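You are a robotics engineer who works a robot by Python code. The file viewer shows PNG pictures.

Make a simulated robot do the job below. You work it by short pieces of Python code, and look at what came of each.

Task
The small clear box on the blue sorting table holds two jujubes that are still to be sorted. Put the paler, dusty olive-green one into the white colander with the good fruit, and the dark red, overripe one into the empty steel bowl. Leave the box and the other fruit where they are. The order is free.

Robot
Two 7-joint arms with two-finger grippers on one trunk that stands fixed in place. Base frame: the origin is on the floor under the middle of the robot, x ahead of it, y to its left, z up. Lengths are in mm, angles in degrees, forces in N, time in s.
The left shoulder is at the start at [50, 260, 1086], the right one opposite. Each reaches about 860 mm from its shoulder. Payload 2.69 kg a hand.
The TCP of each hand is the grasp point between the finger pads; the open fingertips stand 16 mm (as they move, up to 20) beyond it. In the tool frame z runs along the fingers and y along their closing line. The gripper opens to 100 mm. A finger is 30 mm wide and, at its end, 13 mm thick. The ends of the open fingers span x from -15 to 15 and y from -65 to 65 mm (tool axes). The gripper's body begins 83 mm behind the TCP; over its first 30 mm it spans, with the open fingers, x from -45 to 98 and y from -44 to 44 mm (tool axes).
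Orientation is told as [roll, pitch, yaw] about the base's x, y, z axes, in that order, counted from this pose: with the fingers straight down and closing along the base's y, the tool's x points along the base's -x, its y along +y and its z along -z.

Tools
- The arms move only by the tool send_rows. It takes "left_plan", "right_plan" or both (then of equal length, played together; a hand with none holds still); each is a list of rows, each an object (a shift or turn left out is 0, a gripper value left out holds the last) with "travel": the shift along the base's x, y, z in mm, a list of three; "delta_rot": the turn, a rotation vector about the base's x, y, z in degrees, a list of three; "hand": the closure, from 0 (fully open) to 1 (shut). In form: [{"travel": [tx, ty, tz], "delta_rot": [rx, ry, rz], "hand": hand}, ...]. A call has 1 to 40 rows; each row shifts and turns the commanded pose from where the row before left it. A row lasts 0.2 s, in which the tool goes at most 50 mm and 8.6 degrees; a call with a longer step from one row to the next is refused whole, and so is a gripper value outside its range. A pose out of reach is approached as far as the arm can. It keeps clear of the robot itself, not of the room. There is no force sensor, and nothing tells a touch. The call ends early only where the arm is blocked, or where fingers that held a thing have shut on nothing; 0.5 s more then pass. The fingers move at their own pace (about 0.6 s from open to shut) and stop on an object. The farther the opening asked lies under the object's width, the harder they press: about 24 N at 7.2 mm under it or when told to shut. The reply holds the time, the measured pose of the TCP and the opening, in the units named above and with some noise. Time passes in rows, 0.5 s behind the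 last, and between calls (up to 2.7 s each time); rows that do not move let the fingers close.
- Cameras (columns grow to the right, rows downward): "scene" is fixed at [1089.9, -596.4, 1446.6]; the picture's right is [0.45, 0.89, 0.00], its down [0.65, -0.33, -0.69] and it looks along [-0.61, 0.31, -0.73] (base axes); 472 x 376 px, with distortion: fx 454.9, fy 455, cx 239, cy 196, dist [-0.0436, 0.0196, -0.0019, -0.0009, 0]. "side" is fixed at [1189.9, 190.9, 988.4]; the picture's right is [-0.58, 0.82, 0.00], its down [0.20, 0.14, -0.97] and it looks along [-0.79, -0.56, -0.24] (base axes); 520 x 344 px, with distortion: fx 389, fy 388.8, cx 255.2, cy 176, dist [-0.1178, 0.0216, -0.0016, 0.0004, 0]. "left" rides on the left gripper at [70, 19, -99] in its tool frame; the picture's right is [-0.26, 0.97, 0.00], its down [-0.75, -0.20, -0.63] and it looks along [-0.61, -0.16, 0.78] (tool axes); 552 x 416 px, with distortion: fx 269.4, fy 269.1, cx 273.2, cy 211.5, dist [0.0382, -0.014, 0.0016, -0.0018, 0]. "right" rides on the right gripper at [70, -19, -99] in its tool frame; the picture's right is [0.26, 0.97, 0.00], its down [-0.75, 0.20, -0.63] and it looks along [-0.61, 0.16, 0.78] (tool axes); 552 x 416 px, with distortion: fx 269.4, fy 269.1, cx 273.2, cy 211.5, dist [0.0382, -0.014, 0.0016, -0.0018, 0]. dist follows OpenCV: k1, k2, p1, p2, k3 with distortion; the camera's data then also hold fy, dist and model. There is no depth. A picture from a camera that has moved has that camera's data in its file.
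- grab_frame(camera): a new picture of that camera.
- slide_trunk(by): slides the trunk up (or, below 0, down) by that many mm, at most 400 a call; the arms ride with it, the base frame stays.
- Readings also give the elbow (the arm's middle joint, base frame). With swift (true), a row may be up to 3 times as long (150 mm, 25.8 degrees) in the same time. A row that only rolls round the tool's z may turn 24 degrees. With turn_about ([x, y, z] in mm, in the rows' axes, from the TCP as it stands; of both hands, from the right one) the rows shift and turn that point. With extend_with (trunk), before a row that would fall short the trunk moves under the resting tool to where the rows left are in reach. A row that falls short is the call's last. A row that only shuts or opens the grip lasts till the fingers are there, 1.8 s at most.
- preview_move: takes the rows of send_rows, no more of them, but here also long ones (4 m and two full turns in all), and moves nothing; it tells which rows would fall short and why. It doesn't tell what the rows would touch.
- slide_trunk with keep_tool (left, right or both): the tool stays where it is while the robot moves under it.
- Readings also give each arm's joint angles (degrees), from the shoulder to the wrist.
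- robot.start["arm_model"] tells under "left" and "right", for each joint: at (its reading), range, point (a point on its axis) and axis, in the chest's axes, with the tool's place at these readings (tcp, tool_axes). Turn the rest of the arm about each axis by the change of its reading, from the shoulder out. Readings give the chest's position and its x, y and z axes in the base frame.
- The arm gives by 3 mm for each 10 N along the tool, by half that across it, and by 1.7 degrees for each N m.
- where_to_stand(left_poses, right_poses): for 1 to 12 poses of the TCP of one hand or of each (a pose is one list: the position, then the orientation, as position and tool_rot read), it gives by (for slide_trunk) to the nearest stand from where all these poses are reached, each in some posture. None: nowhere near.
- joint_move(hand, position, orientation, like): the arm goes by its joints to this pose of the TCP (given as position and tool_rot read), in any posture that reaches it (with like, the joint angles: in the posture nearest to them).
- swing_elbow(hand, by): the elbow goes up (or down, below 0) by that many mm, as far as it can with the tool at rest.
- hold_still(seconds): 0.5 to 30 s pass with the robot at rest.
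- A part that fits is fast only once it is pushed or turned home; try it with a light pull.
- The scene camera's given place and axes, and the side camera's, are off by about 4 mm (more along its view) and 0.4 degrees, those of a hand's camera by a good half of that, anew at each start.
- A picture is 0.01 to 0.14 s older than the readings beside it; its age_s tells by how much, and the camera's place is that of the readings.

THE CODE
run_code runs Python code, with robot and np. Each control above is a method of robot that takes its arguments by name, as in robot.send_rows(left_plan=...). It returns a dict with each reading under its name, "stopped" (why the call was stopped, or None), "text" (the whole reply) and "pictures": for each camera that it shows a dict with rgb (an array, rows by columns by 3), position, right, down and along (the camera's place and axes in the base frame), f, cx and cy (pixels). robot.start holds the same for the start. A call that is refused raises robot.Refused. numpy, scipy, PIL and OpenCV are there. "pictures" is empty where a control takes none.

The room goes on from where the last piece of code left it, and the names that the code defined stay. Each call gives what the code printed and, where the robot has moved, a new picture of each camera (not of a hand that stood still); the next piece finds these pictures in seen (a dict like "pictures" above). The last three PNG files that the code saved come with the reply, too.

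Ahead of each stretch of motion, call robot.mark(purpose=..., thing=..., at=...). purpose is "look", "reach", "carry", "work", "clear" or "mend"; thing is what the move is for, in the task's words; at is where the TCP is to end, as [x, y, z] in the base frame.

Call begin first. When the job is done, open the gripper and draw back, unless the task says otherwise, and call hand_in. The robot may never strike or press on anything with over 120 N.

Request:
begin()

```text
The code runs in /workdir/runs/start0.
clock: 0.0
left_position: [442.2, -59.7, 950.9]
left_tool_rot: [0.0, 0.0, 0.1]
left_opening: 99.8
left_joint angles: [110.7, 1.4, -102.8, 84.1, -67.8, 80.7, -101.4]
left_elbow: [361.0, 250.4, 1198.5]
right_position: [314.9, -470.7, 1015.2]
right_tool_rot: [0.0, 0.0, 0.0]
right_opening: 99.8
right_joint angles: [33.8, 106.2, -17.6, 119.1, 110.3, -98.0, 23.4]
right_elbow: [18.1, -580.1, 1168.7]
trunk travel left (down, up): [-144.0, 179.0]
chest position: [-0.6, 0.8, 1085.4]
chest axes: [[1.0, -0.0004, 0.0], [0.0004, 1.0, 0.0], [0.0, 0.0, 1.0]]
at 0 s; pictures: scene, right, left, side
```

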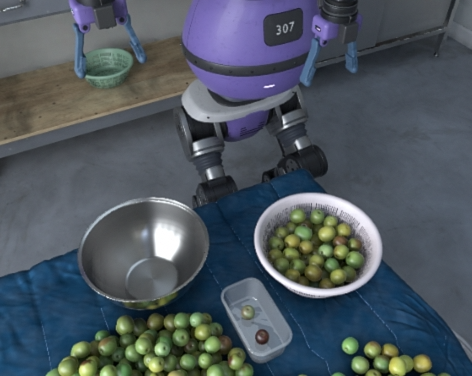

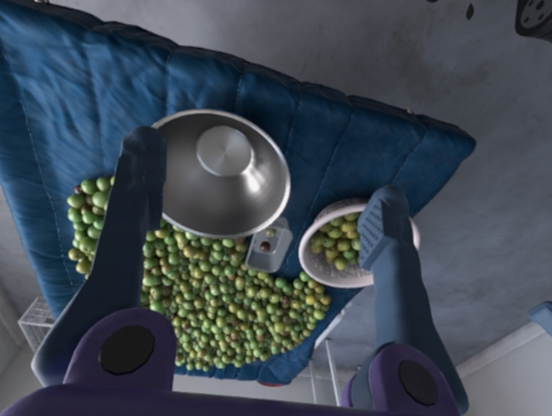

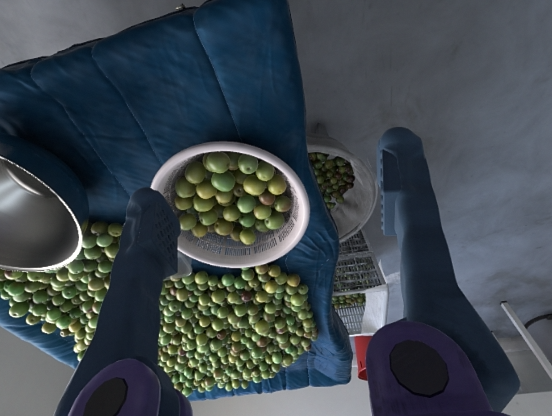

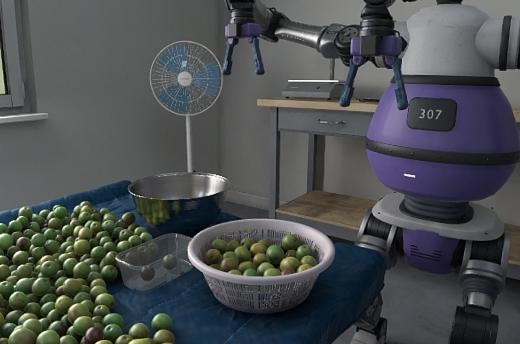

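```python
import cv2
from PIL import Image
S=robot.start
print(S.keys())
P=S['pictures']
for k,p in P.items():
    print(k,{a:(b if a!='rgb' else b.shape) for a,b in p.items()})
print(S['arm_model'])
def crop(p,x0,y0,x1,y1,sc,name):
    im=Image.fromarray(np.asarray(p['rgb'])[y0:y1,x0:x1].astype('uint8')).resize(((x1-x0)*sc,(y1-y0)*sc),Image.BICUBIC)
    im.save(name)
crop(P['scene'],200,260,320,376,8,'a.png')
crop(P['side'],100,215,220,305,8,'b.png')
crop(P['right'],230,200,320,290,8,'c.png')
```

```text
dict_keys(['stopped', 'text', 'clock', 'left_position', 'left_tool_rot', 'left_opening', 'left_joint angles', 'left_elbow', 'right_position', 'right_tool_rot', 'right_opening', 'right_joint angles', 'right_elbow', 'trunk travel left (down, up)', 'chest position', 'chest axes', 'pictures', 'arm_model'])
scene {'position': array([1089.9, -596.4, 1446.6]), 'right': array([0.4494, 0.8933, 0.    ]), 'down': array([ 0.6496, -0.3268, -0.6864]), 'along': array([-0.6132,  0.3085, -0.7272]), 'f': 454.9, 'cx': 239.0, 'cy': 196.0, 'fy': 455.0, 'dist': array([-0.0436,  0.0196, -0.0019, -0.0009,  0.    ]), 'model': 'radial', 'age_s': 0.04, 'rgb': (376, 472, 3)}
right {'position': array([ 243.9, -489.7, 1113.8]), 'right': array([-2.581e-01,  9.661e-01, -6.000e-04]), 'down': array([0.7508, 0.201 , 0.6292]), 'along': array([ 0.6081,  0.162 , -0.7772]), 'f': 269.4, 'cx': 273.2, 'cy': 211.5, 'fy': 269.1, 'dist': array([ 0.0382, -0.014 ,  0.0016, -0.0018,  0.    ]), 'model': 'radial', 'age_s': 0.024, 'rgb': (416, 552, 3)}
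left {'position': array([ 370.4,  -40.9, 1048.5]), 'right': array([0.2559, 0.9667, 0.0015]), 'down': array([ 0.7514, -0.1999,  0.6288]), 'along': array([ 0.6082, -0.1598, -0.7775]), 'f': 269.4, 'cx': 273.2, 'cy': 211.5, 'fy': 269.1, 'dist': array([ 0.0382, -0.014 ,  0.0016, -0.0018,  0.    ]), 'model': 'radial', 'age_s': 0.052, 'rgb': (416, 552, 3)}
side {'position': array([1189.9,  190.9,  988.4]), 'right': array([-0.5771,  0.8167,  0.    ]), 'down': array([ 0.1966,  0.139 , -0.9706]), 'along': array([-0.7926, -0.5601, -0.2408]), 'f': 389.0, 'cx': 255.2, 'cy': 176.0, 'fy': 388.8, 'dist': array([-0.1178,  0.0216, -0.0016,  0.0004,  0.    ]), 'model': 'radial', 'age_s': 0.04, 'rgb': (344, 520, 3)}
{'left': {'at': [110.75, 1.37, -102.76, 84.12, -67.81, 80.73, -101.36], 'range': [[-66.0, 170.0], [-23.0, 147.0], [-147.0, 147.0], [2.0, 144.0], [-164.0, 164.0], [-115.0, 115.0], [-172.0, 172.0]], 'point': [[50.0, 191.4, 0.0], [50.0, 260.0, 0.0], [142.6, 262.4, 35.1], [360.5, 248.4, 112.9], [398.9, 151.8, 103.9], [441.4, -58.7, 68.8], [441.4, -58.7, 13.8]], 'axis': [[0.0, -1.0, 0.0], [-0.3542, 0.0, 0.9352], [-0.9349, -0.0239, -0.3541], [0.3405, 0.2208, -0.9139], [-0.1952, 0.9675, 0.161], [0.9802, 0.1978, -0.0001], [0.0001, 0.0001, 1.0]], 'slides': [False, False, False, False, False, False, False], 'tcp': [441.4, -58.7, -136.2], 'tool_axes': [[-1.0, -0.0008, 0.0001], [-0.0008, 1.0, -0.0001], [-0.0001, -0.0001, -1.0]]}, 'right': {'at': [33.78, 106.18, -17.6, 119.13, 110.25, -98.01, 23.42], 'range': [[-66.0, 170.0], [-23.0, 147.0], [-147.0, 147.0], [2.0, 144.0], [-164.0, 164.0], [-115.0, 115.0], [-172.0, 172.0]], 'point': [[50.0, -191.4, 0.0], [50.0, -260.0, 0.0], [34.7, -355.1, 22.9], [17.9, -578.6, 82.2], [117.6, -555.9, 103.3], [315.2, -470.2, 133.6], [315.2, -470.2, 78.6]], 'axis':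 [[0.0, -1.0, 0.0], [-0.8312, 0.0, -0.556], [-0.1549, -0.9604, 0.2316], [-0.2576, 0.2656, 0.929], [0.9085, 0.394, 0.1393], [0.3978, -0.9175, 0.0], [0.0, 0.0, -1.0]], 'slides': [False, False, False, False, False, False, False], 'tcp': [315.2, -470.2, -71.4], 'tool_axes': [[-1.0, -0.0004, 0.0], [-0.0004, 1.0, 0.0], [0.0, 0.0, -1.0]]}}
at 0 s; pictures: a.png, b.png, c.png
```

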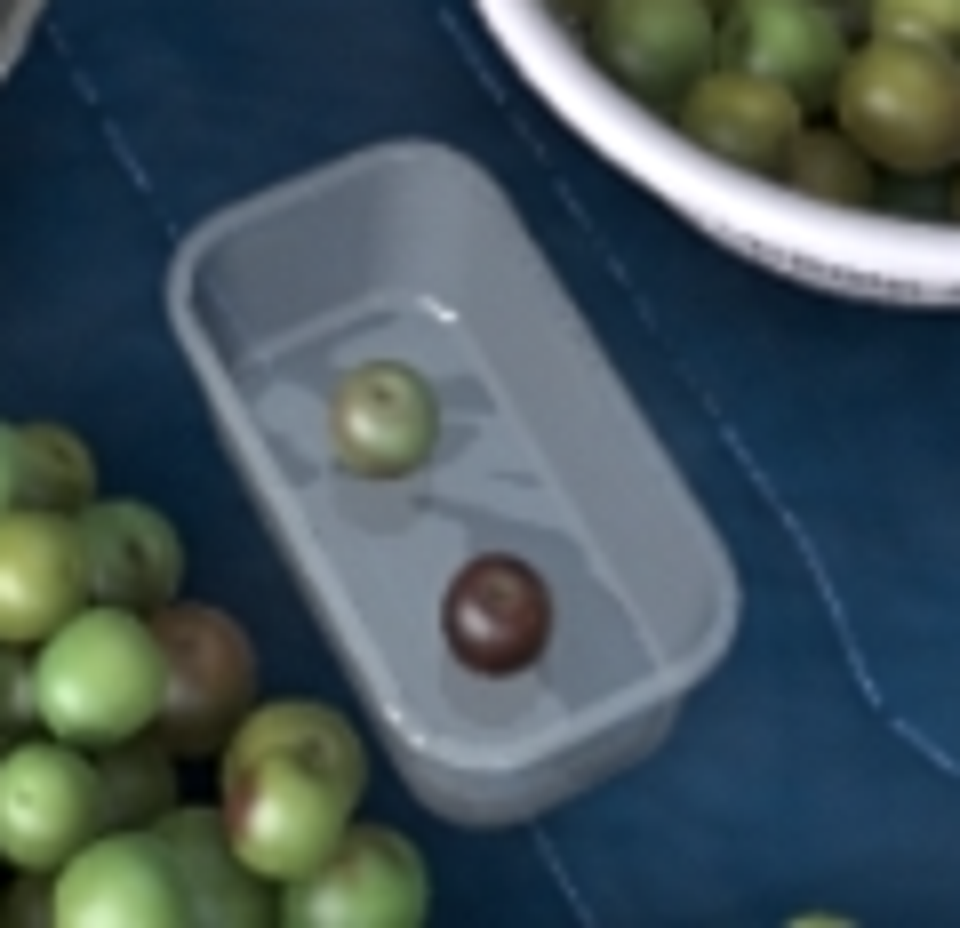

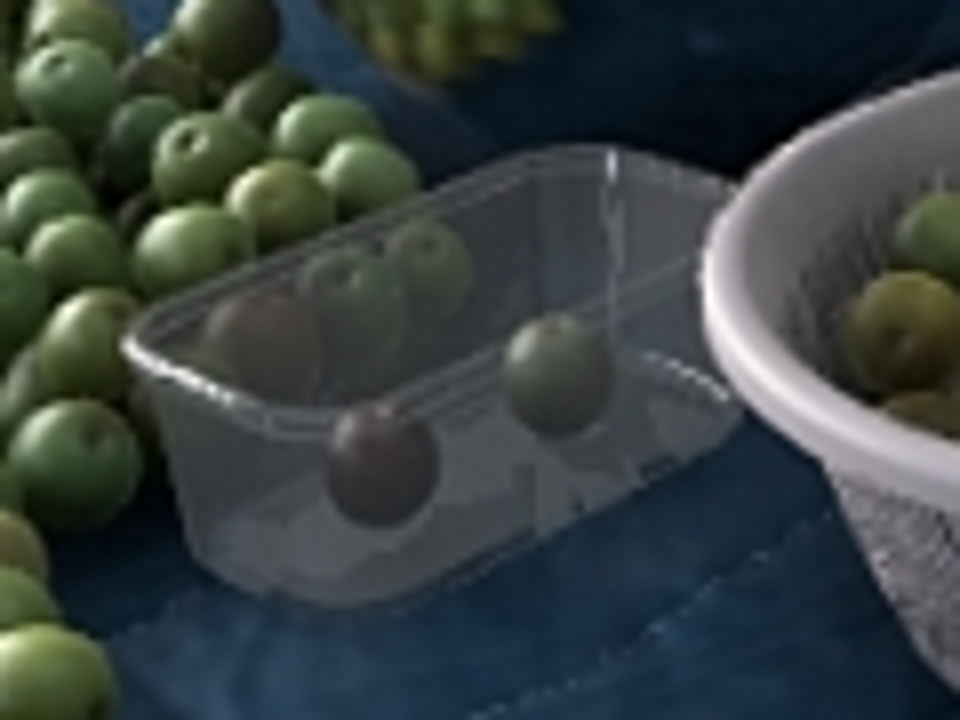

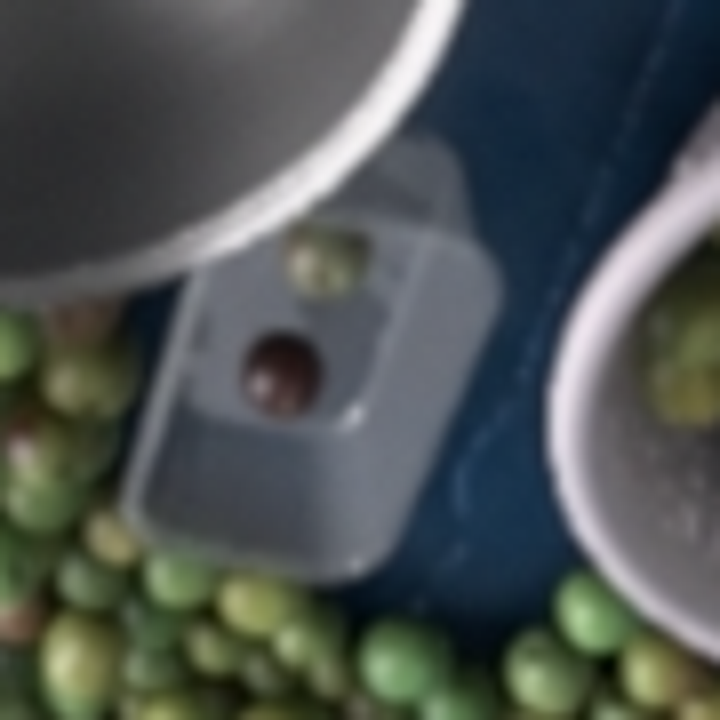

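```python
def K(p): return np.array([[p['f'],0,p['cx']],[0,p.get('fy',p['f']),p['cy']],[0,0,1.]])
def Rm(p):
    R=np.array([p['right'],p['down'],p['along']],float); U,s,V=np.linalg.svd(R); return U@V
def ray(p,u,v):
    n=cv2.undistortPoints(np.array([[[u,v]]],float),K(p),np.array(p['dist'],float)).ravel()
    d=Rm(p).T@np.array([n[0],n[1],1.]); return np.array(p['position'],float),d/np.linalg.norm(d)
def proj(p,X):
    X=np.atleast_2d(np.array(X,float)); c=(X-p['position'])@Rm(p).T
    return cv2.projectPoints(c,np.zeros(3),np.zeros(3),K(p),np.array(p['dist'],float))[0].reshape(-1,2)
def tri(rs):
    A=np.zeros((3,3));b=np.zeros(3)
    for o,d in rs:
        M=np.eye(3)-np.outer(d,d);A+=M;b+=M@o
    X=np.linalg.solve(A,b)
    return X,[round(float(np.linalg.norm(np.cross(X-o,d))),1) for o,d in rs]
def onz(p,u,v,z):
    o,d=ray(p,u,v); return o+d*(z-o[2])/d[2]
def uc(x0,y0,sc,u,v): return (x0+(u+.5)/sc-.5,y0+(v+.5)/sc-.5)
sc_=lambda u,v:uc(200,260,8,u,v); sd_=lambda u,v:uc(100,215,8,u,v); rt_=lambda u,v:uc(230,200,8,u,v)
g=[ray(P['scene'],*sc_(384,418)),ray(P['side'],*sd_(557,374)),ray(P['right'],*rt_(325,260))]
r=[ray(P['scene'],*sc_(497,614)),ray(P['side'],*sd_(382,465)),ray(P['right'],*rt_(282,374))]
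for a in (g,r): print(tri(a),tri(a[:2]))
G=tri(g)[0];Rd=tri(r)[0]
for X in (G,Rd): print([np.linalg.norm(X-P[k]['position'])/P[k]['f']*w/8 for k,w in (('scene',110),('side',110),('right',82))])
for z in (620,640,660,680,690):
    print(z,[onz(P['scene'],*sc_(*q),z).round()[:2] for q in [(180,255),(430,140),(738,610),(480,775)]])
    print('   ',[onz(P['side'],*sd_(*q),z).round()[:2] for q in [(590,147),(320,432),(125,345)]])
crop(P['scene'],60,180,400,376,3,'a.png')
crop(P['side'],100,150,360,330,4,'b.png')
crop(P['left'],130,120,330,300,5,'c.png')
```

```text
(array([ 692.6398003 , -377.57412362,  624.35613888]), [2.4, 2.2, 0.3]) (array([ 692.84906011, -377.30460933,  624.62421319]), [2.3, 2.3])
(array([ 750.22229236, -377.43614917,  621.39731597]), [2.6, 2.7, 1.3]) (array([ 751.52279955, -376.82641753,  623.1637379 ]), [2.4, 2.4])
[np.float64(28.383648023864605), np.float64(29.635887013816358), np.float64(25.62196798795323)]
[np.float64(27.773553412590665), np.float64(28.51990486559362), np.float64(27.209314922774503)]
620 [array([ 622., -401.]), array([ 620., -326.]), array([ 773., -322.]), array([ 782., -398.])]
    [array([ 575., -493.]), array([ 749., -407.]), array([ 749., -490.])]
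640 [array([ 633., -405.]), array([ 631., -332.]), array([ 781., -329.]), array([ 789., -403.])]
    [array([ 609., -456.]), array([ 773., -375.]), array([ 773., -453.])]
660 [array([ 645., -410.]), array([ 643., -339.]), array([ 789., -335.]), array([ 797., -408.])]
    [array([ 642., -418.]), array([ 797., -342.]), array([ 797., -416.])]
680 [array([ 656., -415.]), array([ 654., -345.]), array([ 796., -342.]), array([ 804., -412.])]
    [array([ 675., -381.]), array([ 821., -310.]), array([ 821., -379.])]
690 [array([ 662., -417.]), array([ 660., -349.]), array([ 800., -345.]), array([ 808., -415.])]
    [array([ 692., -363.]), array([ 833., -294.]), array([ 833., -361.])]
at 0 s; pictures: a.png, b.png, c.png
```

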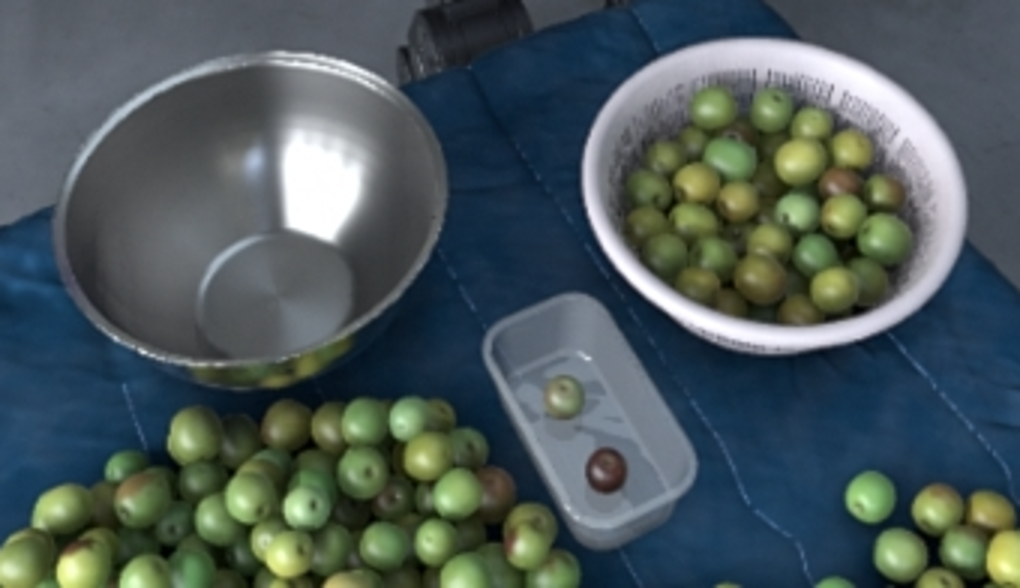

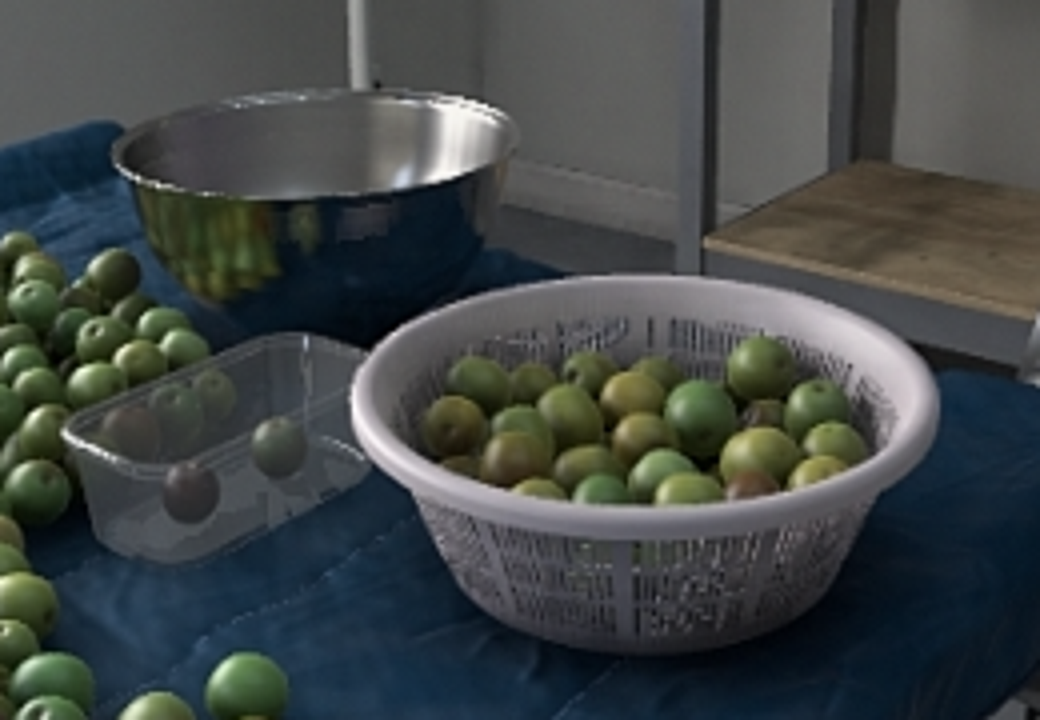

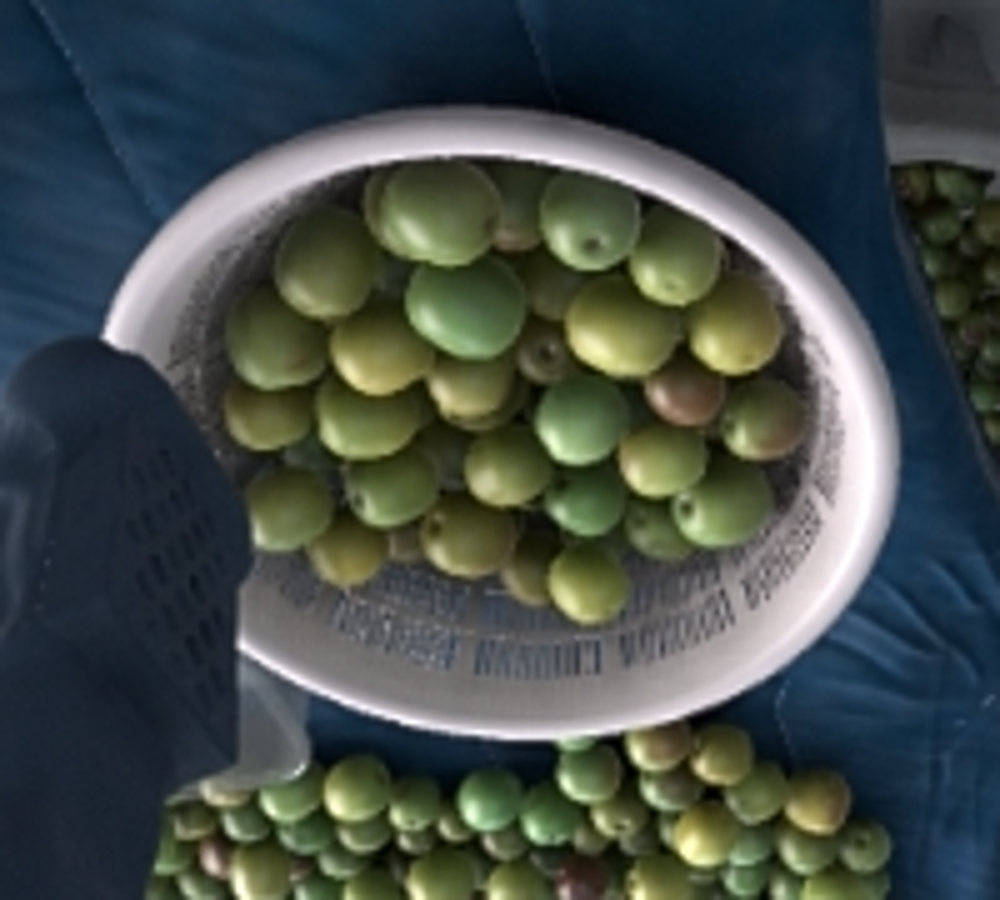

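```python
from scipy.optimize import least_squares
A=lambda u,v:uc(60,180,3,u,v); B=lambda u,v:uc(100,150,4,u,v); C=lambda u,v:uc(130,120,5,u,v)
def fitc(obs,x0):
    t=np.linspace(0,2*np.pi,1500)
    def f(x):
        X=np.c_[x[0]+x[3]*np.cos(t),x[1]+x[3]*np.sin(t),x[2]+0*t]; out=[]
        for p,pts in obs:
            q=proj(p,X)
            for a in pts: out.append(cv2.pointPolygonTest(q.astype('float32'),(float(a[0]),float(a[1])),True))
        return np.array(out)
    s=least_squares(f,x0,diff_step=1e-3); return s.x.round(1),np.abs(s.fun).max().round(1)
col=fitc([(P['scene'],[A(*a) for a in [(583,180),(760,38),(967,205),(790,350),(640,70),(900,85),(640,298),(920,302)]]),
 (P['side'],[B(*a) for a in [(351,400),(640,275),(940,405),(620,535)]]),
 (P['left'],[C(*a) for a in [(480,106),(900,460),(540,738),(200,190),(750,200),(800,655)]])],[600,-180,700,130])
bowl=fitc([(P['scene'],[A(*a) for a in [(54,230),(280,52),(448,190),(230,368),(130,100),(400,90),(400,303),(100,325)]]),
 (P['side'],[B(*a) for a in [(111,155),(330,89),(519,135),(300,200)]]),
 (P['right'],[(291,185),(205,109),(225,238)])],[560,-530,720,130])
print(col,bowl)
for z in (605,610,615): print(z,onz(P['scene'],*A(275,300),z),onz(P['right'],224,151,z))
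print(tri([ray(P['scene'],*A(275,300)),ray(P['right'],224,151)]))
# fruit in colander
prs={'g1':((729,160),(465,305)),'y1':((801,160),(622,327)),'g2':((797,210),(582,420)),'y2':((697,183),(382,347)),'o':((738,201),(470,380)),'a':((768,243),(508,465)),'b':((843,215),(662,460)),'c':((815,253),(586,497)),'d':((760,277),(468,535)),'e':((712,256),(392,483)),'f':((694,222),(368,417)),'top':((714,108),(440,213)),'h':((884,238),(725,505))}
for k,(a,b) in prs.items(): 
    X,e=tri([ray(P['scene'],*A(*a)),ray(P['left'],*C(*b))]);print(k,X.round(),e)
for yaw in (0,90,-90):
  print(yaw,robot.where_to_stand(right_poses=[[693,-377,628,0,0,yaw],[750,-377,628,0,0,yaw]])['text'])
```

```text
(array([ 639.2, -186. ,  691.3,  135.3]), np.float64(2.5)) (array([ 517.7, -518.9,  727. ,  129. ]), np.float64(1.6))
605 [ 518.15806419 -522.02202182  605.        ] [ 513.54162967 -522.3182308   605.        ]
610 [ 521.55481999 -522.4639062   610.        ] [ 510.8918495  -521.99769001  610.        ]
615 [ 524.95157579 -522.90579057  615.        ] [ 508.24206933 -521.67714922  615.        ]
(array([ 515.57212754, -522.12498596,  601.27258025]), [0.4, 0.4])
g1 [ 589. -187.  658.] [0.5, 0.5]
y1 [ 612. -138.  656.] [0.5, 0.5]
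g2 [ 648. -165.  654.] [0.1, 0.1]
y2 [ 597. -220.  659.] [0.9, 0.9]
o [ 621. -199.  653.] [0.3, 0.3]
a [ 662. -199.  653.] [0.3, 0.3]
b [ 670. -141.  659.] [0.1, 0.1]
c [ 685. -175.  654.] [0.7, 0.7]
d [ 687. -224.  659.] [0.8, 0.8]
e [ 656. -243.  657.] [0.4, 0.4]
f [ 625. -239.  657.] [0.5, 0.5]
top [ 548. -177.  670.] [1.0, 1.0]
h [ 698. -125.  657.] [0.7, 0.7]
0 by: None
90 by: None
-90 by: None
at 0 s; pictures: scene, side
```

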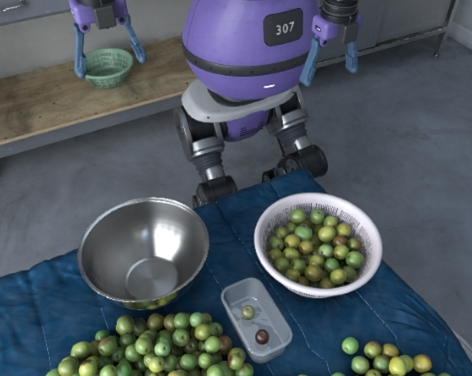

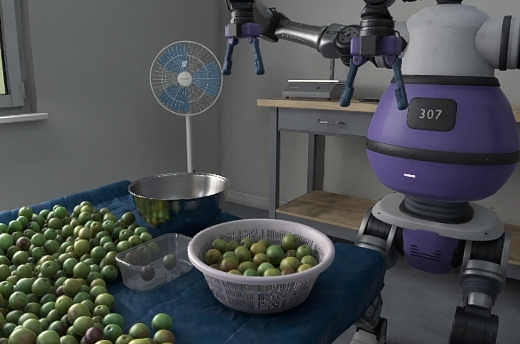

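```python
from scipy.spatial.transform import Rotation as Rot
crop(P['side'],200,0,430,125,5,'a.png')
crop(P['scene'],50,0,170,100,8,'b.png')
crop(P['scene'],280,0,390,100,8,'c.png')
M=S['arm_model']['right']
R0=np.diag([-1.,1,-1])
def Rtool(rpy): return Rot.from_euler('xyz',rpy,degrees=True).as_matrix()@R0
def rpy(R): return Rot.from_matrix(R@R0.T).as_euler('xyz',degrees=True)
def fk(q,chest):
    R=np.eye(3);t=np.zeros(3);pts=[]
    for i in range(7):
        a=np.array(M['axis'][i]);a=a/np.linalg.norm(a);p=np.array(M['point'][i])
        pts.append(R@p+t+chest)
        Ri=Rot.from_rotvec(a*np.radians(q[i]-M['at'][i])).as_matrix()
        t=t+R@(p-Ri@p);R=R@Ri
    return R@np.array(M['tcp'])+t+chest,R@np.array(M['tool_axes']).T,np.array(pts)
lo,hi=np.array(M['range']).T
def ik(X,R,q0,chest,w=0.02):
    def f(q):
        x,r,_=fk(q,chest); return np.r_[x-X,Rot.from_matrix(r@R.T).as_rotvec()*300,w*(q-q0)]
    s=least_squares(f,np.clip(q0,lo+1.1,hi-1.1),bounds=(lo+1,hi-1)); return s.x,np.linalg.norm(s.fun[:6])
def ori(tilt,az,yaw):
    ax=np.array([np.sin(np.radians(az)),-np.cos(np.radians(az)),0])
    return Rot.from_rotvec(ax*np.radians(tilt)).as_matrix()@Rot.from_euler('z',yaw,degrees=True).as_matrix()@R0
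ch=np.array([0,0,943.])
for yaw in (-25,180,-180):
    q=np.array(M['at']);X0=fk(q,ch)[0]
    for s in np.linspace(0,1,21):
        q,e=ik(X0+(np.array([665,-377,760])-X0)*s,ori(15*s,0,yaw*s),q,ch)
    print(yaw,q.round(),round(e,1))
    q,e=ik(np.array([691,-377,632]),ori(15,0,yaw),q,ch);print('  G',q.round(),round(e,1),fk(q,ch)[2][3].round())
    q,e=ik(np.array([746,-377,632]),ori(27,0,yaw),q,ch);print('  R',q.round(),round(e,1),fk(q,ch)[2][3].round())
for yaw in (0,180):
  for X,ts in (([691,-377,632],(5,10,15,20)),([746,-377,632],(20,23,26,30))):
    for t in ts: print(yaw,X,t,robot.where_to_stand(right_poses=[X+list(rpy(ori(t,0,yaw)))])['text'])
```

```text
-25 [-65. 146.  40.  63. 122. -57.  41.] 0.0
  G [-65. 146.  25.  75. 125. -33.  43.] 69.7 [ 310. -438. 1044.]
  R [-65. 146.  24.  75. 118. -22.  50.] 92.4 [ 310. -438. 1044.]
180 [ -65.  146.   41.   63.  121.  -57. -164.] 0.0
  G [ -65.  146.   25.   75.  125.  -33. -162.] 69.7 [ 310. -438. 1044.]
  R [ -65.  146.   24.   75.  118.  -22. -155.] 92.4 [ 310. -438. 1044.]
-180 [-61. 146.  26.  61. 147. -51. 171.] 60.9
  G [-65. 146.  18.  71. 151. -31. 171.] 84.8 [ 309. -439. 1043.]
  R [-65. 146.  19.  71. 152. -19. 171.] 101.0 [ 309. -439. 1043.]
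0 [691, -377, 632] 5 by: None
0 [691, -377, 632] 10 by: None
0 [691, -377, 632] 15 by: None
0 [691, -377, 632] 20 by: -100.0
0 [746, -377, 632] 20 by: None
0 [746, -377, 632] 23 by: None
0 [746, -377, 632] 26 by: None
0 [746, -377, 632] 30 by: None
180 [691, -377, 632] 5 by: None
180 [691, -377, 632] 10 by: None
180 [691, -377, 632] 15 by: None
180 [691, -377, 632] 20 by: -100.0
180 [746, -377, 632] 20 by: None
180 [746, -377, 632] 23 by: None
180 [746, -377, 632] 26 by: None
180 [746, -377, 632] 30 by: None
at 0 s; pictures: scene, side, a.png, b.png, c.png
```

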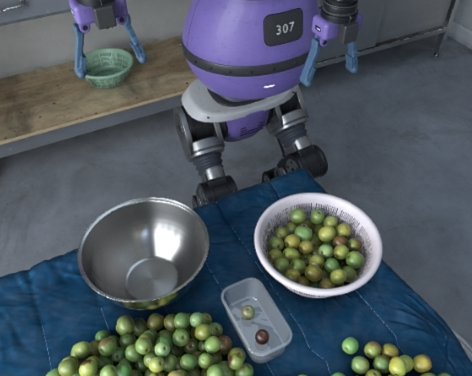

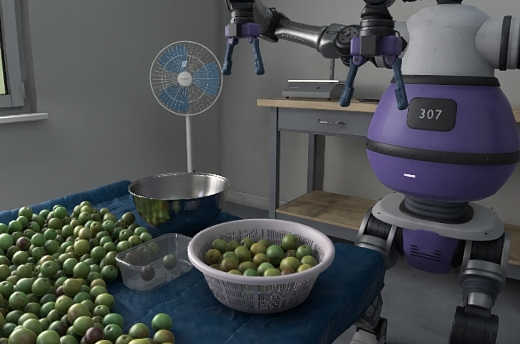

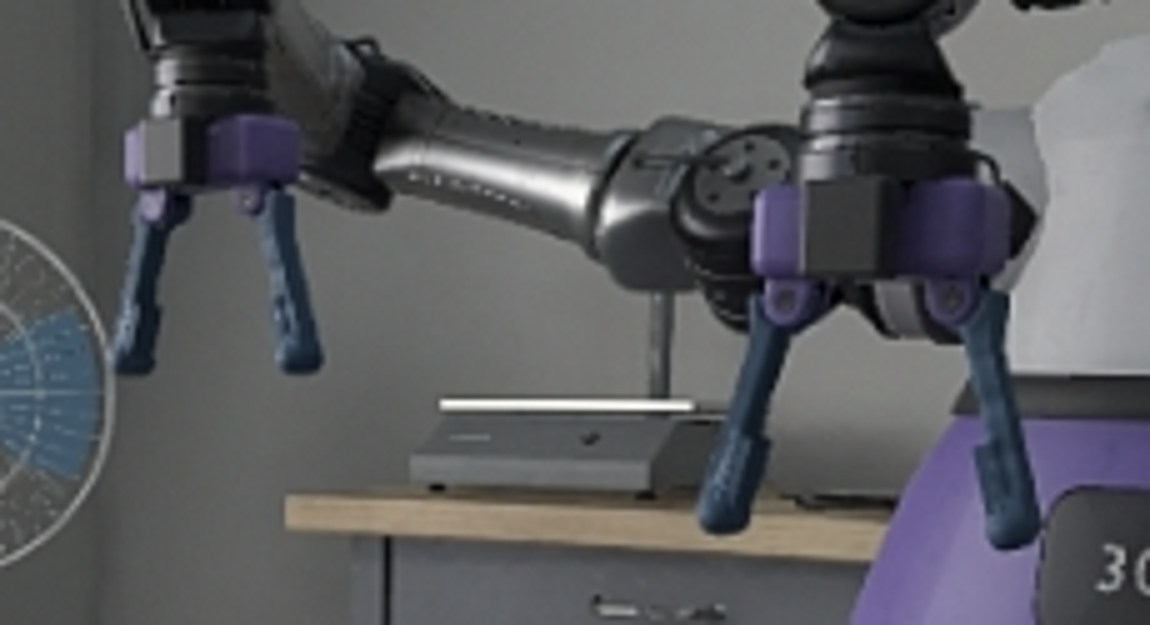

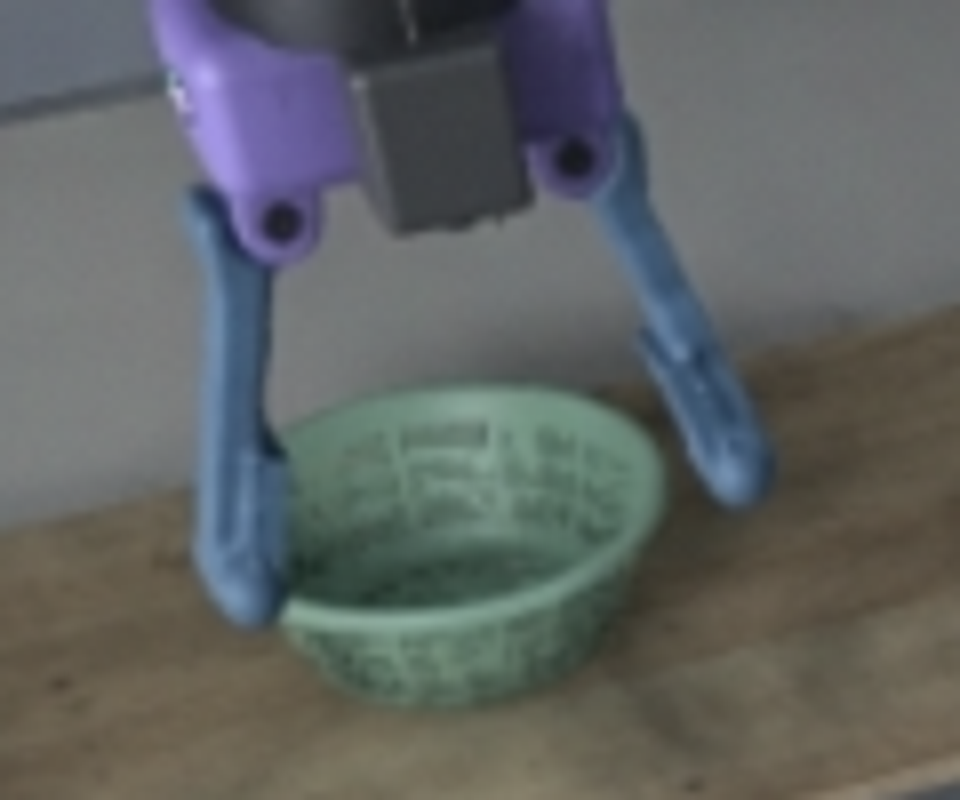

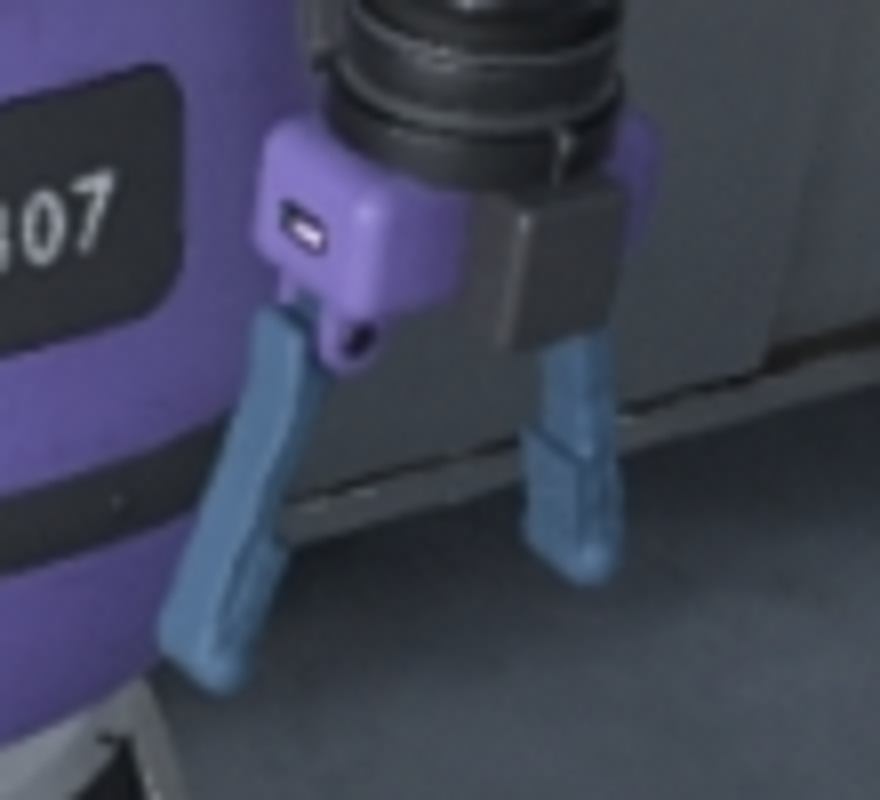

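```python
for q4 in (2,10,15,20,25,30,40,50,60):
    q=np.array(M['at']);q[3]=q4;pts=fk(q,ch)[2];print(q4,np.linalg.norm(pts[5]-pts[1]).round(1))
for X,ts in (([691,-377,632],(10,15,20)),([746,-377,632],(20,23,26,30,33,36,40))):
    for t in ts:
        R=ori(t,0,0);w=np.array(X)-205*R[:,2]
        print(X,t,[np.linalg.norm(w-np.array([50,-260,z])).round() for z in (986,942)],robot.where_to_stand(right_poses=[X+list(rpy(ori(t,0,0)))])['text'])
def rows_to(X0,Ra,X1,Rb,n):
    rv=Rot.from_matrix(Rb@Ra.T).as_rotvec(degrees=True)
    return [{'travel':list((np.array(X1)-X0)/n),'delta_rot':list(rv/n)} for _ in range(n)]
X0=np.array(S['right_position']);Ra=Rtool(S['right_tool_rot'])
for yaw in (0,179):
  for t in (24,28,32):
    rows=rows_to(X0,Ra,[680,-377,760+143],ori(t,0,yaw),22)+rows_to(np.array([680,-377,760+143]),ori(t,0,yaw),[746,-377,632+143],ori(t,0,yaw),6)
    print(yaw,t,robot.preview_move(right_plan=rows)['text'])
```

```text
2 650.6
10 651.0
15 649.6
20 647.0
25 643.2
30 638.2
40 624.4
50 606.0
60 582.9
[691, -377, 632] 10 [np.float64(635.0), np.float64(626.0)] by: None
[691, -377, 632] 15 [np.float64(619.0), np.float64(610.0)] by: None
[691, -377, 632] 20 [np.float64(605.0), np.float64(594.0)] by: -100.0
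[746, -377, 632] 20 [np.float64(657.0), np.float64(647.0)] by: None
[746, -377, 632] 23 [np.float64(648.0), np.float64(639.0)] by: None
[746, -377, 632] 26 [np.float64(640.0), np.float64(630.0)] by: None
[746, -377, 632] 30 [np.float64(630.0), np.float64(619.0)] by: None
[746, -377, 632] 33 [np.float64(623.0), np.float64(612.0)] by: None
[746, -377, 632] 36 [np.float64(617.0), np.float64(605.0)] by: -100.0
[746, -377, 632] 40 [np.float64(609.0), np.float64(596.0)] by: -100.0
0 24 every row is in reach
0 28 every row is in reach
0 32 every row is in reach
179 24 every row is in reach
179 28 every row is in reach
179 32 every row is in reach
at 0 s; pictures: scene, side
```

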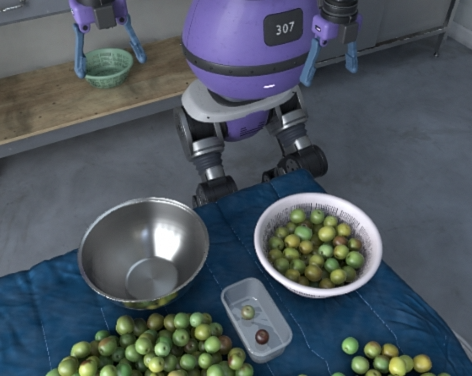

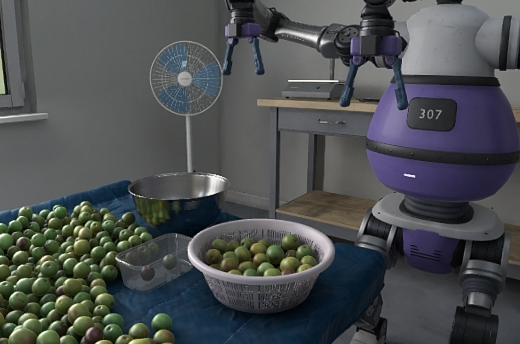

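```python
def seqrows(X0,Ra,wps,dz=0):
    rows=[];X=np.array(X0,float);R=Ra
    for x,r in wps:
        x=np.array(x,float)+[0,0,dz];rows+=rows_to(X,R,x,r,1);X=x;R=r
    return rows
wps=[([490,-424,850],ori(8,0,90)),([660,-377,750],ori(15,0,180)),([691,-377,632],ori(15,0,180)),([670,-377,740],ori(15,0,180)),([635,-190,740],ori(10,0,180)),([635,-190,690],ori(10,0,180)),([635,-190,740],ori(10,0,180)),
([705,-377,730],ori(26,0,180)),([746,-377,632],ori(26,0,180)),([690,-385,770],ori(24,0,180)),([510,-520,780],ori(0,0,180)),([510,-520,630],ori(0,0,180)),([510,-520,800],ori(0,0,180))]
print(robot.preview_move(right_plan=seqrows(X0,Ra,wps,143))['text'])
for t in (14,17,20,22):
    print(t,robot.preview_move(right_plan=seqrows(X0,Ra,wps[:2]+[([746,-377,632],ori(t,0,180))],143))['text'])
for z in (605,609):
    print([onz(P['scene'],*sc_(*q),z).round()[:2] for q in [(465,345),(540,460),(665,660),(250,362),(380,298),(240,380),(395,715)]])
    print([onz(P['side'],*sd_(*q),z).round()[:2] for q in [(195,560),(290,600),(400,595),(720,440)]])
print([onz(P['scene'],*sc_(*q),660).round()[:2] for q in [(180,335),(385,725),(500,190),(728,565),(230,203),(370,146),(540,770),(680,695)]])
```

```text
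every row is in reach
14 right hand would fall short: row 3 (row 3: joint 7 at its end (1 is at the shoulder); short by 47.0 mm and 0.0 degrees; no clear posture reaches the last pose from here; it does with the tool turned by [0.0, -30.0, 0.0] degrees about the base axes; with extend_with the robot looks for a place from which the rows are in reach)
17 right hand would fall short: row 3 (row 3: joint 7 at its end (1 is at the shoulder); short by 35.0 mm and 0.0 degrees; the last pose is in reach with the trunk moved by -50.0 mm; with extend_with the robot looks for a place from which the rows are in reach)
20 right hand would fall short: row 3 (row 3: joint 7 at its end (1 is at the shoulder); short by 21.0 mm and 1.0 degrees; another posture of the arm reaches the last pose; with extend_with the robot looks for a place from which the rows are in reach)
22 right hand would fall short: row 3 (row 3: joint 7 at its end (1 is at the shoulder); short by 10.0 mm and 0.0 degrees; another posture of the arm reaches the last pose; with extend_with the robot looks for a place from which the rows are in reach)
[array([ 672., -342.]), array([ 710., -341.]), array([ 771., -340.]), array([ 651., -395.]), array([ 649., -356.]), array([ 654., -399.]), array([ 754., -406.])]
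[array([ 793., -402.]), array([ 791., -369.]), array([ 773., -349.]), array([ 671., -344.])]
[array([ 674., -343.]), array([ 711., -342.]), array([ 772., -341.]), array([ 653., -395.]), array([ 651., -357.]), array([ 656., -400.]), array([ 755., -406.])]
[array([ 797., -396.]), array([ 795., -363.]), array([ 778., -344.]), array([ 676., -338.])]
[array([ 665., -420.]), array([ 777., -421.]), array([ 664., -330.]), array([ 778., -332.]), array([ 637., -392.]), array([ 638., -353.]), array([ 802., -395.]), array([ 801., -358.])]
at 0 s; pictures: scene, side
```

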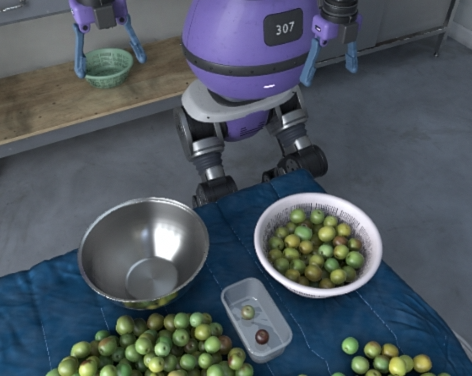

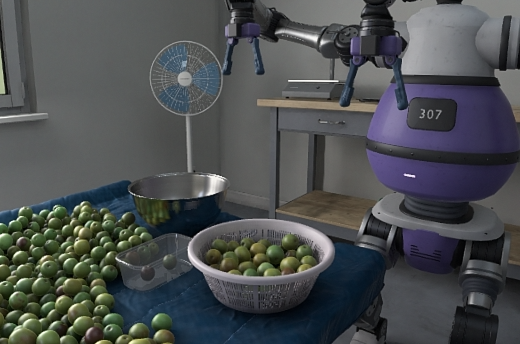

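```python
from math import comb
def bez(ps,s):
    n=len(ps)-1; return sum(comb(n,i)*(1-s)**(n-i)*s**i*np.array(p,float) for i,p in enumerate(ps))
def prof(n,ramp=3):
    v=np.array([min(1,(i+1)/(ramp+1),(n-i)/(ramp+1)) for i in range(n)]); return np.r_[0,np.cumsum(v)/v.sum()]
def path(ps,Rf,n,hand=None,ramp=3):
    ss=np.linspace(0,1,400);pts=np.array([bez(ps,s) for s in ss]);L=np.r_[0,np.cumsum(np.linalg.norm(np.diff(pts,axis=0),axis=1))]
    u=prof(n,ramp);Xs=[bez(ps,np.interp(a*L[-1],L,ss)) for a in u];Rs=[Rf(a) for a in u];rows=[]
    for i in range(n):
        r={'travel':[float(a) for a in Xs[i+1]-Xs[i]],'delta_rot':[float(a) for a in Rot.from_matrix(Rs[i+1]@Rs[i].T).as_rotvec(degrees=True)]}
        if hand is not None: r['hand']=float(hand(u[i+1]) if callable(hand) else hand)
        rows.append(r)
    return rows,np.array(Xs),Rs
def slerp(Ra,Rb):
    rv=Rot.from_matrix(Rb@Ra.T).as_rotvec(); return lambda s:Rot.from_rotvec(rv*s).as_matrix()@Ra
RG=ori(15,-5,175)
H=np.array([691,-377,632])-95*RG[:,2]
robot.mark(purpose='reach',thing='the paler, dusty olive-green jujube',at=[float(a) for a in H])
o=robot.slide_trunk(by=-140);print(o['text'])
X=np.array(o['right_position'])
rows,Xs,Rs=path([X,[520,-410,880],H-100*RG[:,2],H],lambda s:ori(15*s,-5,175*s),25,hand=lambda s:0.6 if s>0.3 else 0.0)
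print(Xs.round())
pv=robot.preview_move(right_plan=rows)['text'];print(pv)
if 'every row' in pv:
    o=robot.send_rows(right_plan=rows);print(o['text'])
```

```text
clock: 2.2
left_position: [441.2, -59.1, 810.3]
left_tool_rot: [0.0, 0.0, 0.1]
left_opening: 99.8
left_joint angles: [110.6, 1.4, -102.7, 84.2, -68.0, 80.7, -101.3]
left_elbow: [358.5, 247.7, 1056.5]
right_position: [316.4, -471.1, 874.8]
right_tool_rot: [0.0, 0.0, 0.0]
right_opening: 99.8
right_joint angles: [33.8, 106.1, -17.7, 119.1, 110.2, -98.0, 23.4]
right_elbow: [20.9, -578.6, 1029.6]
trunk travel left (down, up): [-4.0, 319.0]
chest position: [-0.7, -0.1, 946.7]
chest axes: [[1.0, 0.0, 0.0], [0.0, 1.0, 0.0], [0.0, 0.0, 1.0]]
[[ 316. -471.  875.]
 [ 321. -470.  875.]
 [ 330. -467.  875.]
 [ 344. -463.  875.]
 [ 362. -457.  875.]
 [ 381. -452.  874.]
 [ 399. -446.  873.]
 [ 417. -441.  872.]
 [ 436. -435.  870.]
 [ 454. -430.  867.]
 [ 472. -424.  864.]
 [ 490. -419.  860.]
 [ 508. -414.  855.]
 [ 525. -409.  850.]
 [ 543. -404.  844.]
 [ 560. -399.  837.]
 [ 577. -394.  828.]
 [ 593. -390.  819.]
 [ 608. -386.  808.]
 [ 622. -382.  796.]
 [ 635. -379.  782.]
 [ 647. -377.  767.]
 [ 656. -375.  751.]
 [ 662. -375.  737.]
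 [ 665. -375.  728.]
 [ 667. -375.  724.]]
right hand would fall short: row 25 (row 25: joint 1, 2 at its end (1 is at the shoulder); short by 7.0 mm and 2.0 degrees; another posture of the arm reaches the last pose; with extend_with the robot looks for a place from which the rows are in reach)
at 2 s; pictures: scene, right, left, side
```

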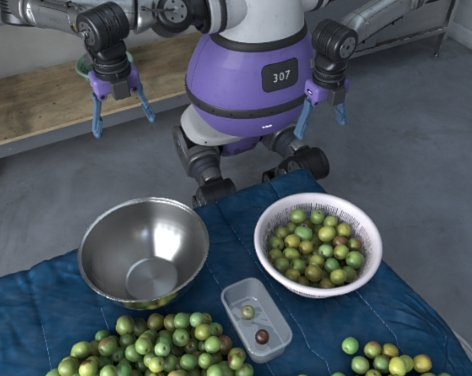

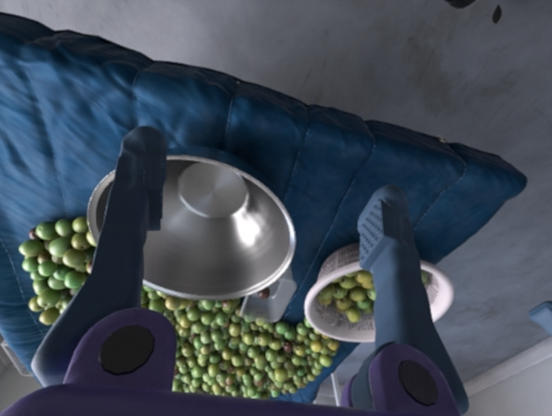

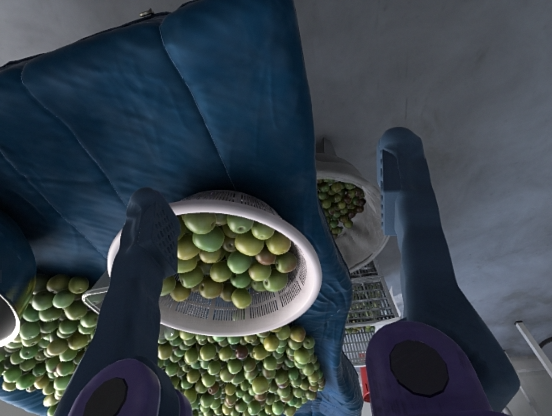

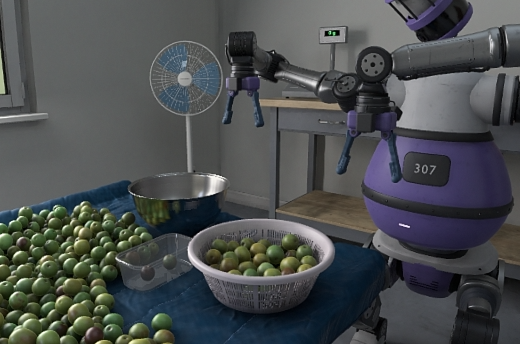

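```python
ch=np.array(o['chest position']);q0=np.array(o['right_joint angles'])
H1=np.array([691,-377,632])-150*RG[:,2]
print(H1)
sols=[]
for seed in ([90,35,-80,50,90,-70,-165],[100,35,-70,50,90,-70,-165],[80,40,-100,50,100,-70,-160],[110,25,-40,50,50,-80,-170],[95,40,-90,55,95,-70,-160]):
    q,e=ik(H1,RG,np.array(seed,float),ch);print(q.round(),round(e,1),fk(q,ch)[2][3].round());sols.append(q)
    qq=q
    for X_,R_ in (([691,-377,632],RG),([746,-377,632],ori(26,-5,175))):
        qq,e=ik(np.array(X_),R_,qq,ch);print('    ',qq.round(),round(e,1),fk(qq,ch)[2][3].round())
for q in sols[:2]:
  for s in np.linspace(0,1,11):
    x,r,p=fk(q0+(q-q0)*s,ch);print(x.round(),r[:,2].round(2),p[3].round())
X=np.array(o['right_position']);Ra=Rtool(o['right_tool_rot'])
for name,ps in (('straight',[X,H1]),('c1',[X,[520,-410,830],H-60*RG[:,2],H]),('c2',[X,H-100*RG[:,2],H]),('c3',[X,[450,-390,850],H-100*RG[:,2],H])):
    rows,Xs,Rs=path(ps,lambda s:ori(15*s,-5,175*s),25)
    print(name,robot.preview_move(right_plan=rows+seqrows(Xs[-1],RG,[([691,-377,632],RG),([746,-377,632],ori(26,-5,175))]))['text'])
```

```text
[ 652.32487593 -373.61636508  776.88887394]
[  91.   45.  -87.   68.   82.  -81. -151.] 0.0 [ 298. -477.  954.]
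     [  78.   34.  -89.   48.   81.  -65. -160.] 0.0 [ 328. -428.  889.]
     [  77.   28.  -88.   36.   79.  -53. -163.] 0.0 [ 344. -396.  881.]
[  90.   44.  -85.   68.   81.  -82. -151.] 0.0 [ 299. -477.  948.]
     [  77.   34.  -86.   48.   79.  -66. -160.] 0.0 [ 327. -428.  885.]
     [  76.   28.  -85.   36.   77.  -54. -164.] 0.0 [ 343. -395.  878.]
[  98.   44.  -99.   68.   89.  -76. -151.] 0.0 [ 297. -476.  978.]
     [  83.   34. -100.   48.   89.  -62. -159.] 0.0 [ 332. -427.  907.]
     [  80.   28.  -98.   36.   88.  -51. -163.] 0.0 [ 346. -395.  894.]
[  72.   39.  -50.   68.   59.  -96. -157.] 0.0 [ 307. -455.  876.]
     [  65.   30.  -54.   48.   55.  -77. -164.] 0.0 [ 320. -412.  833.]
     [  67.   25.  -54.   36.   52.  -62. -168.] 0.0 [ 337. -383.  839.]
[  97.   44.  -96.   68.   88.  -77. -151.] 0.0 [ 298. -477.  973.]
     [  82.   34.  -97.   48.   87.  -62. -159.] 0.0 [ 331. -428.  903.]
     [  80.   28.  -96.   36.   86.  -51. -163.] 0.0 [ 346. -395.  891.]
[ 315. -470.  875.] [-0.  0. -1.] [  17. -579. 1028.]
[ 344. -479.  856.] [ 0.05  0.09 -0.99] [  32. -587.  996.]
[ 375. -483.  835.] [ 0.09  0.16 -0.98] [  53. -590.  967.]
[ 408. -480.  814.] [ 0.11  0.22 -0.97] [  79. -589.  942.]
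[ 443. -472.  793.] [ 0.13  0.25 -0.96] [ 110. -584.  924.]
[ 479. -458.  776.] [ 0.14  0.26 -0.96] [ 143. -575.  912.]
[ 515. -441.  763.] [ 0.15  0.25 -0.96] [ 177. -562.  907.]
[ 551. -422.  755.] [ 0.16  0.22 -0.96] [ 211. -546.  909.]
[ 585. -403.  754.] [ 0.18  0.16 -0.97] [ 244. -526.  918.]
[ 619. -387.  761.] [ 0.21  0.08 -0.97] [ 273. -503.  933.]
[ 652. -374.  777.] [ 0.26 -0.02 -0.97] [ 298. -477.  954.]
[ 315. -470.  875.] [-0.  0. -1.] [  17. -579. 1028.]
[ 344. -480.  856.] [ 0.05  0.09 -0.99] [  32. -587.  996.]
[ 375. -484.  836.] [ 0.09  0.16 -0.98] [  53. -590.  967.]
[ 409. -482.  815.] [ 0.11  0.21 -0.97] [  79. -589.  942.]
[ 444. -474.  795.] [ 0.13  0.24 -0.96] [ 110. -584.  924.]
[ 479. -461.  778.] [ 0.14  0.25 -0.96] [ 142. -575.  911.]
[ 515. -444.  765.] [ 0.15  0.24 -0.96] [ 177. -562.  905.]
[ 551. -425.  757.] [ 0.16  0.21 -0.96] [ 211. -546.  907.]
[ 586. -406.  756.] [ 0.18  0.15 -0.97] [ 243. -526.  914.]
[ 619. -388.  762.] [ 0.21  0.07 -0.97] [ 273. -503.  929.]
[ 652. -374.  777.] [ 0.26 -0.02 -0.97] [ 299. -477.  948.]
straight every row is in reach
c1 every row is in reach
c2 every row is in reach
c3 every row is in reach
at 2 s; pictures: scene, side
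```

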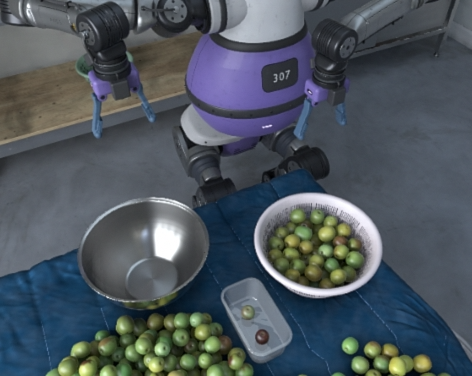

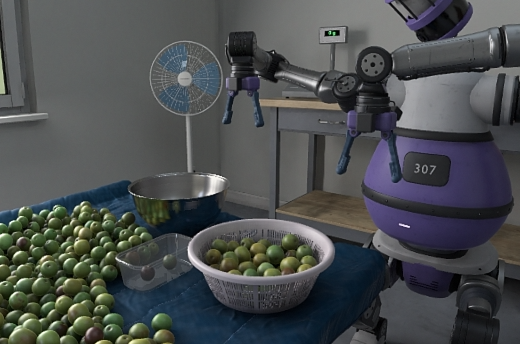

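```python
rows,Xs,Rs=path([X,[520,-410,830],H-70*RG[:,2],H],lambda s:ori(15*s,-5,175*s),25,hand=lambda s:0.6 if s>0.3 else 0.0)
pv=robot.preview_move(right_plan=rows+seqrows(Xs[-1],RG,[([691,-377,632],RG),([746,-377,632],ori(26,-5,175))]))['text'];print(pv)
if 'every row' in pv:
    robot.mark(purpose='reach',thing='the paler, dusty olive-green jujube',at=[float(a) for a in H])
    o=robot.send_rows(right_plan=rows);print(o['text'])
print(H,rpy(RG))
```

```text
right hand would fall short: row 25, 26, 27 (row 25: joint 1, 2 at its end (1 is at the shoulder); short by 6.0 mm and 2.0 degrees; another posture of the arm reaches the last pose; with extend_with the robot looks for a place from which the rows are in reach)
[ 666.50575475 -374.85703122  723.7629535 ] [  0.  15. 175.]
at 2 s; pictures: scene, side
```

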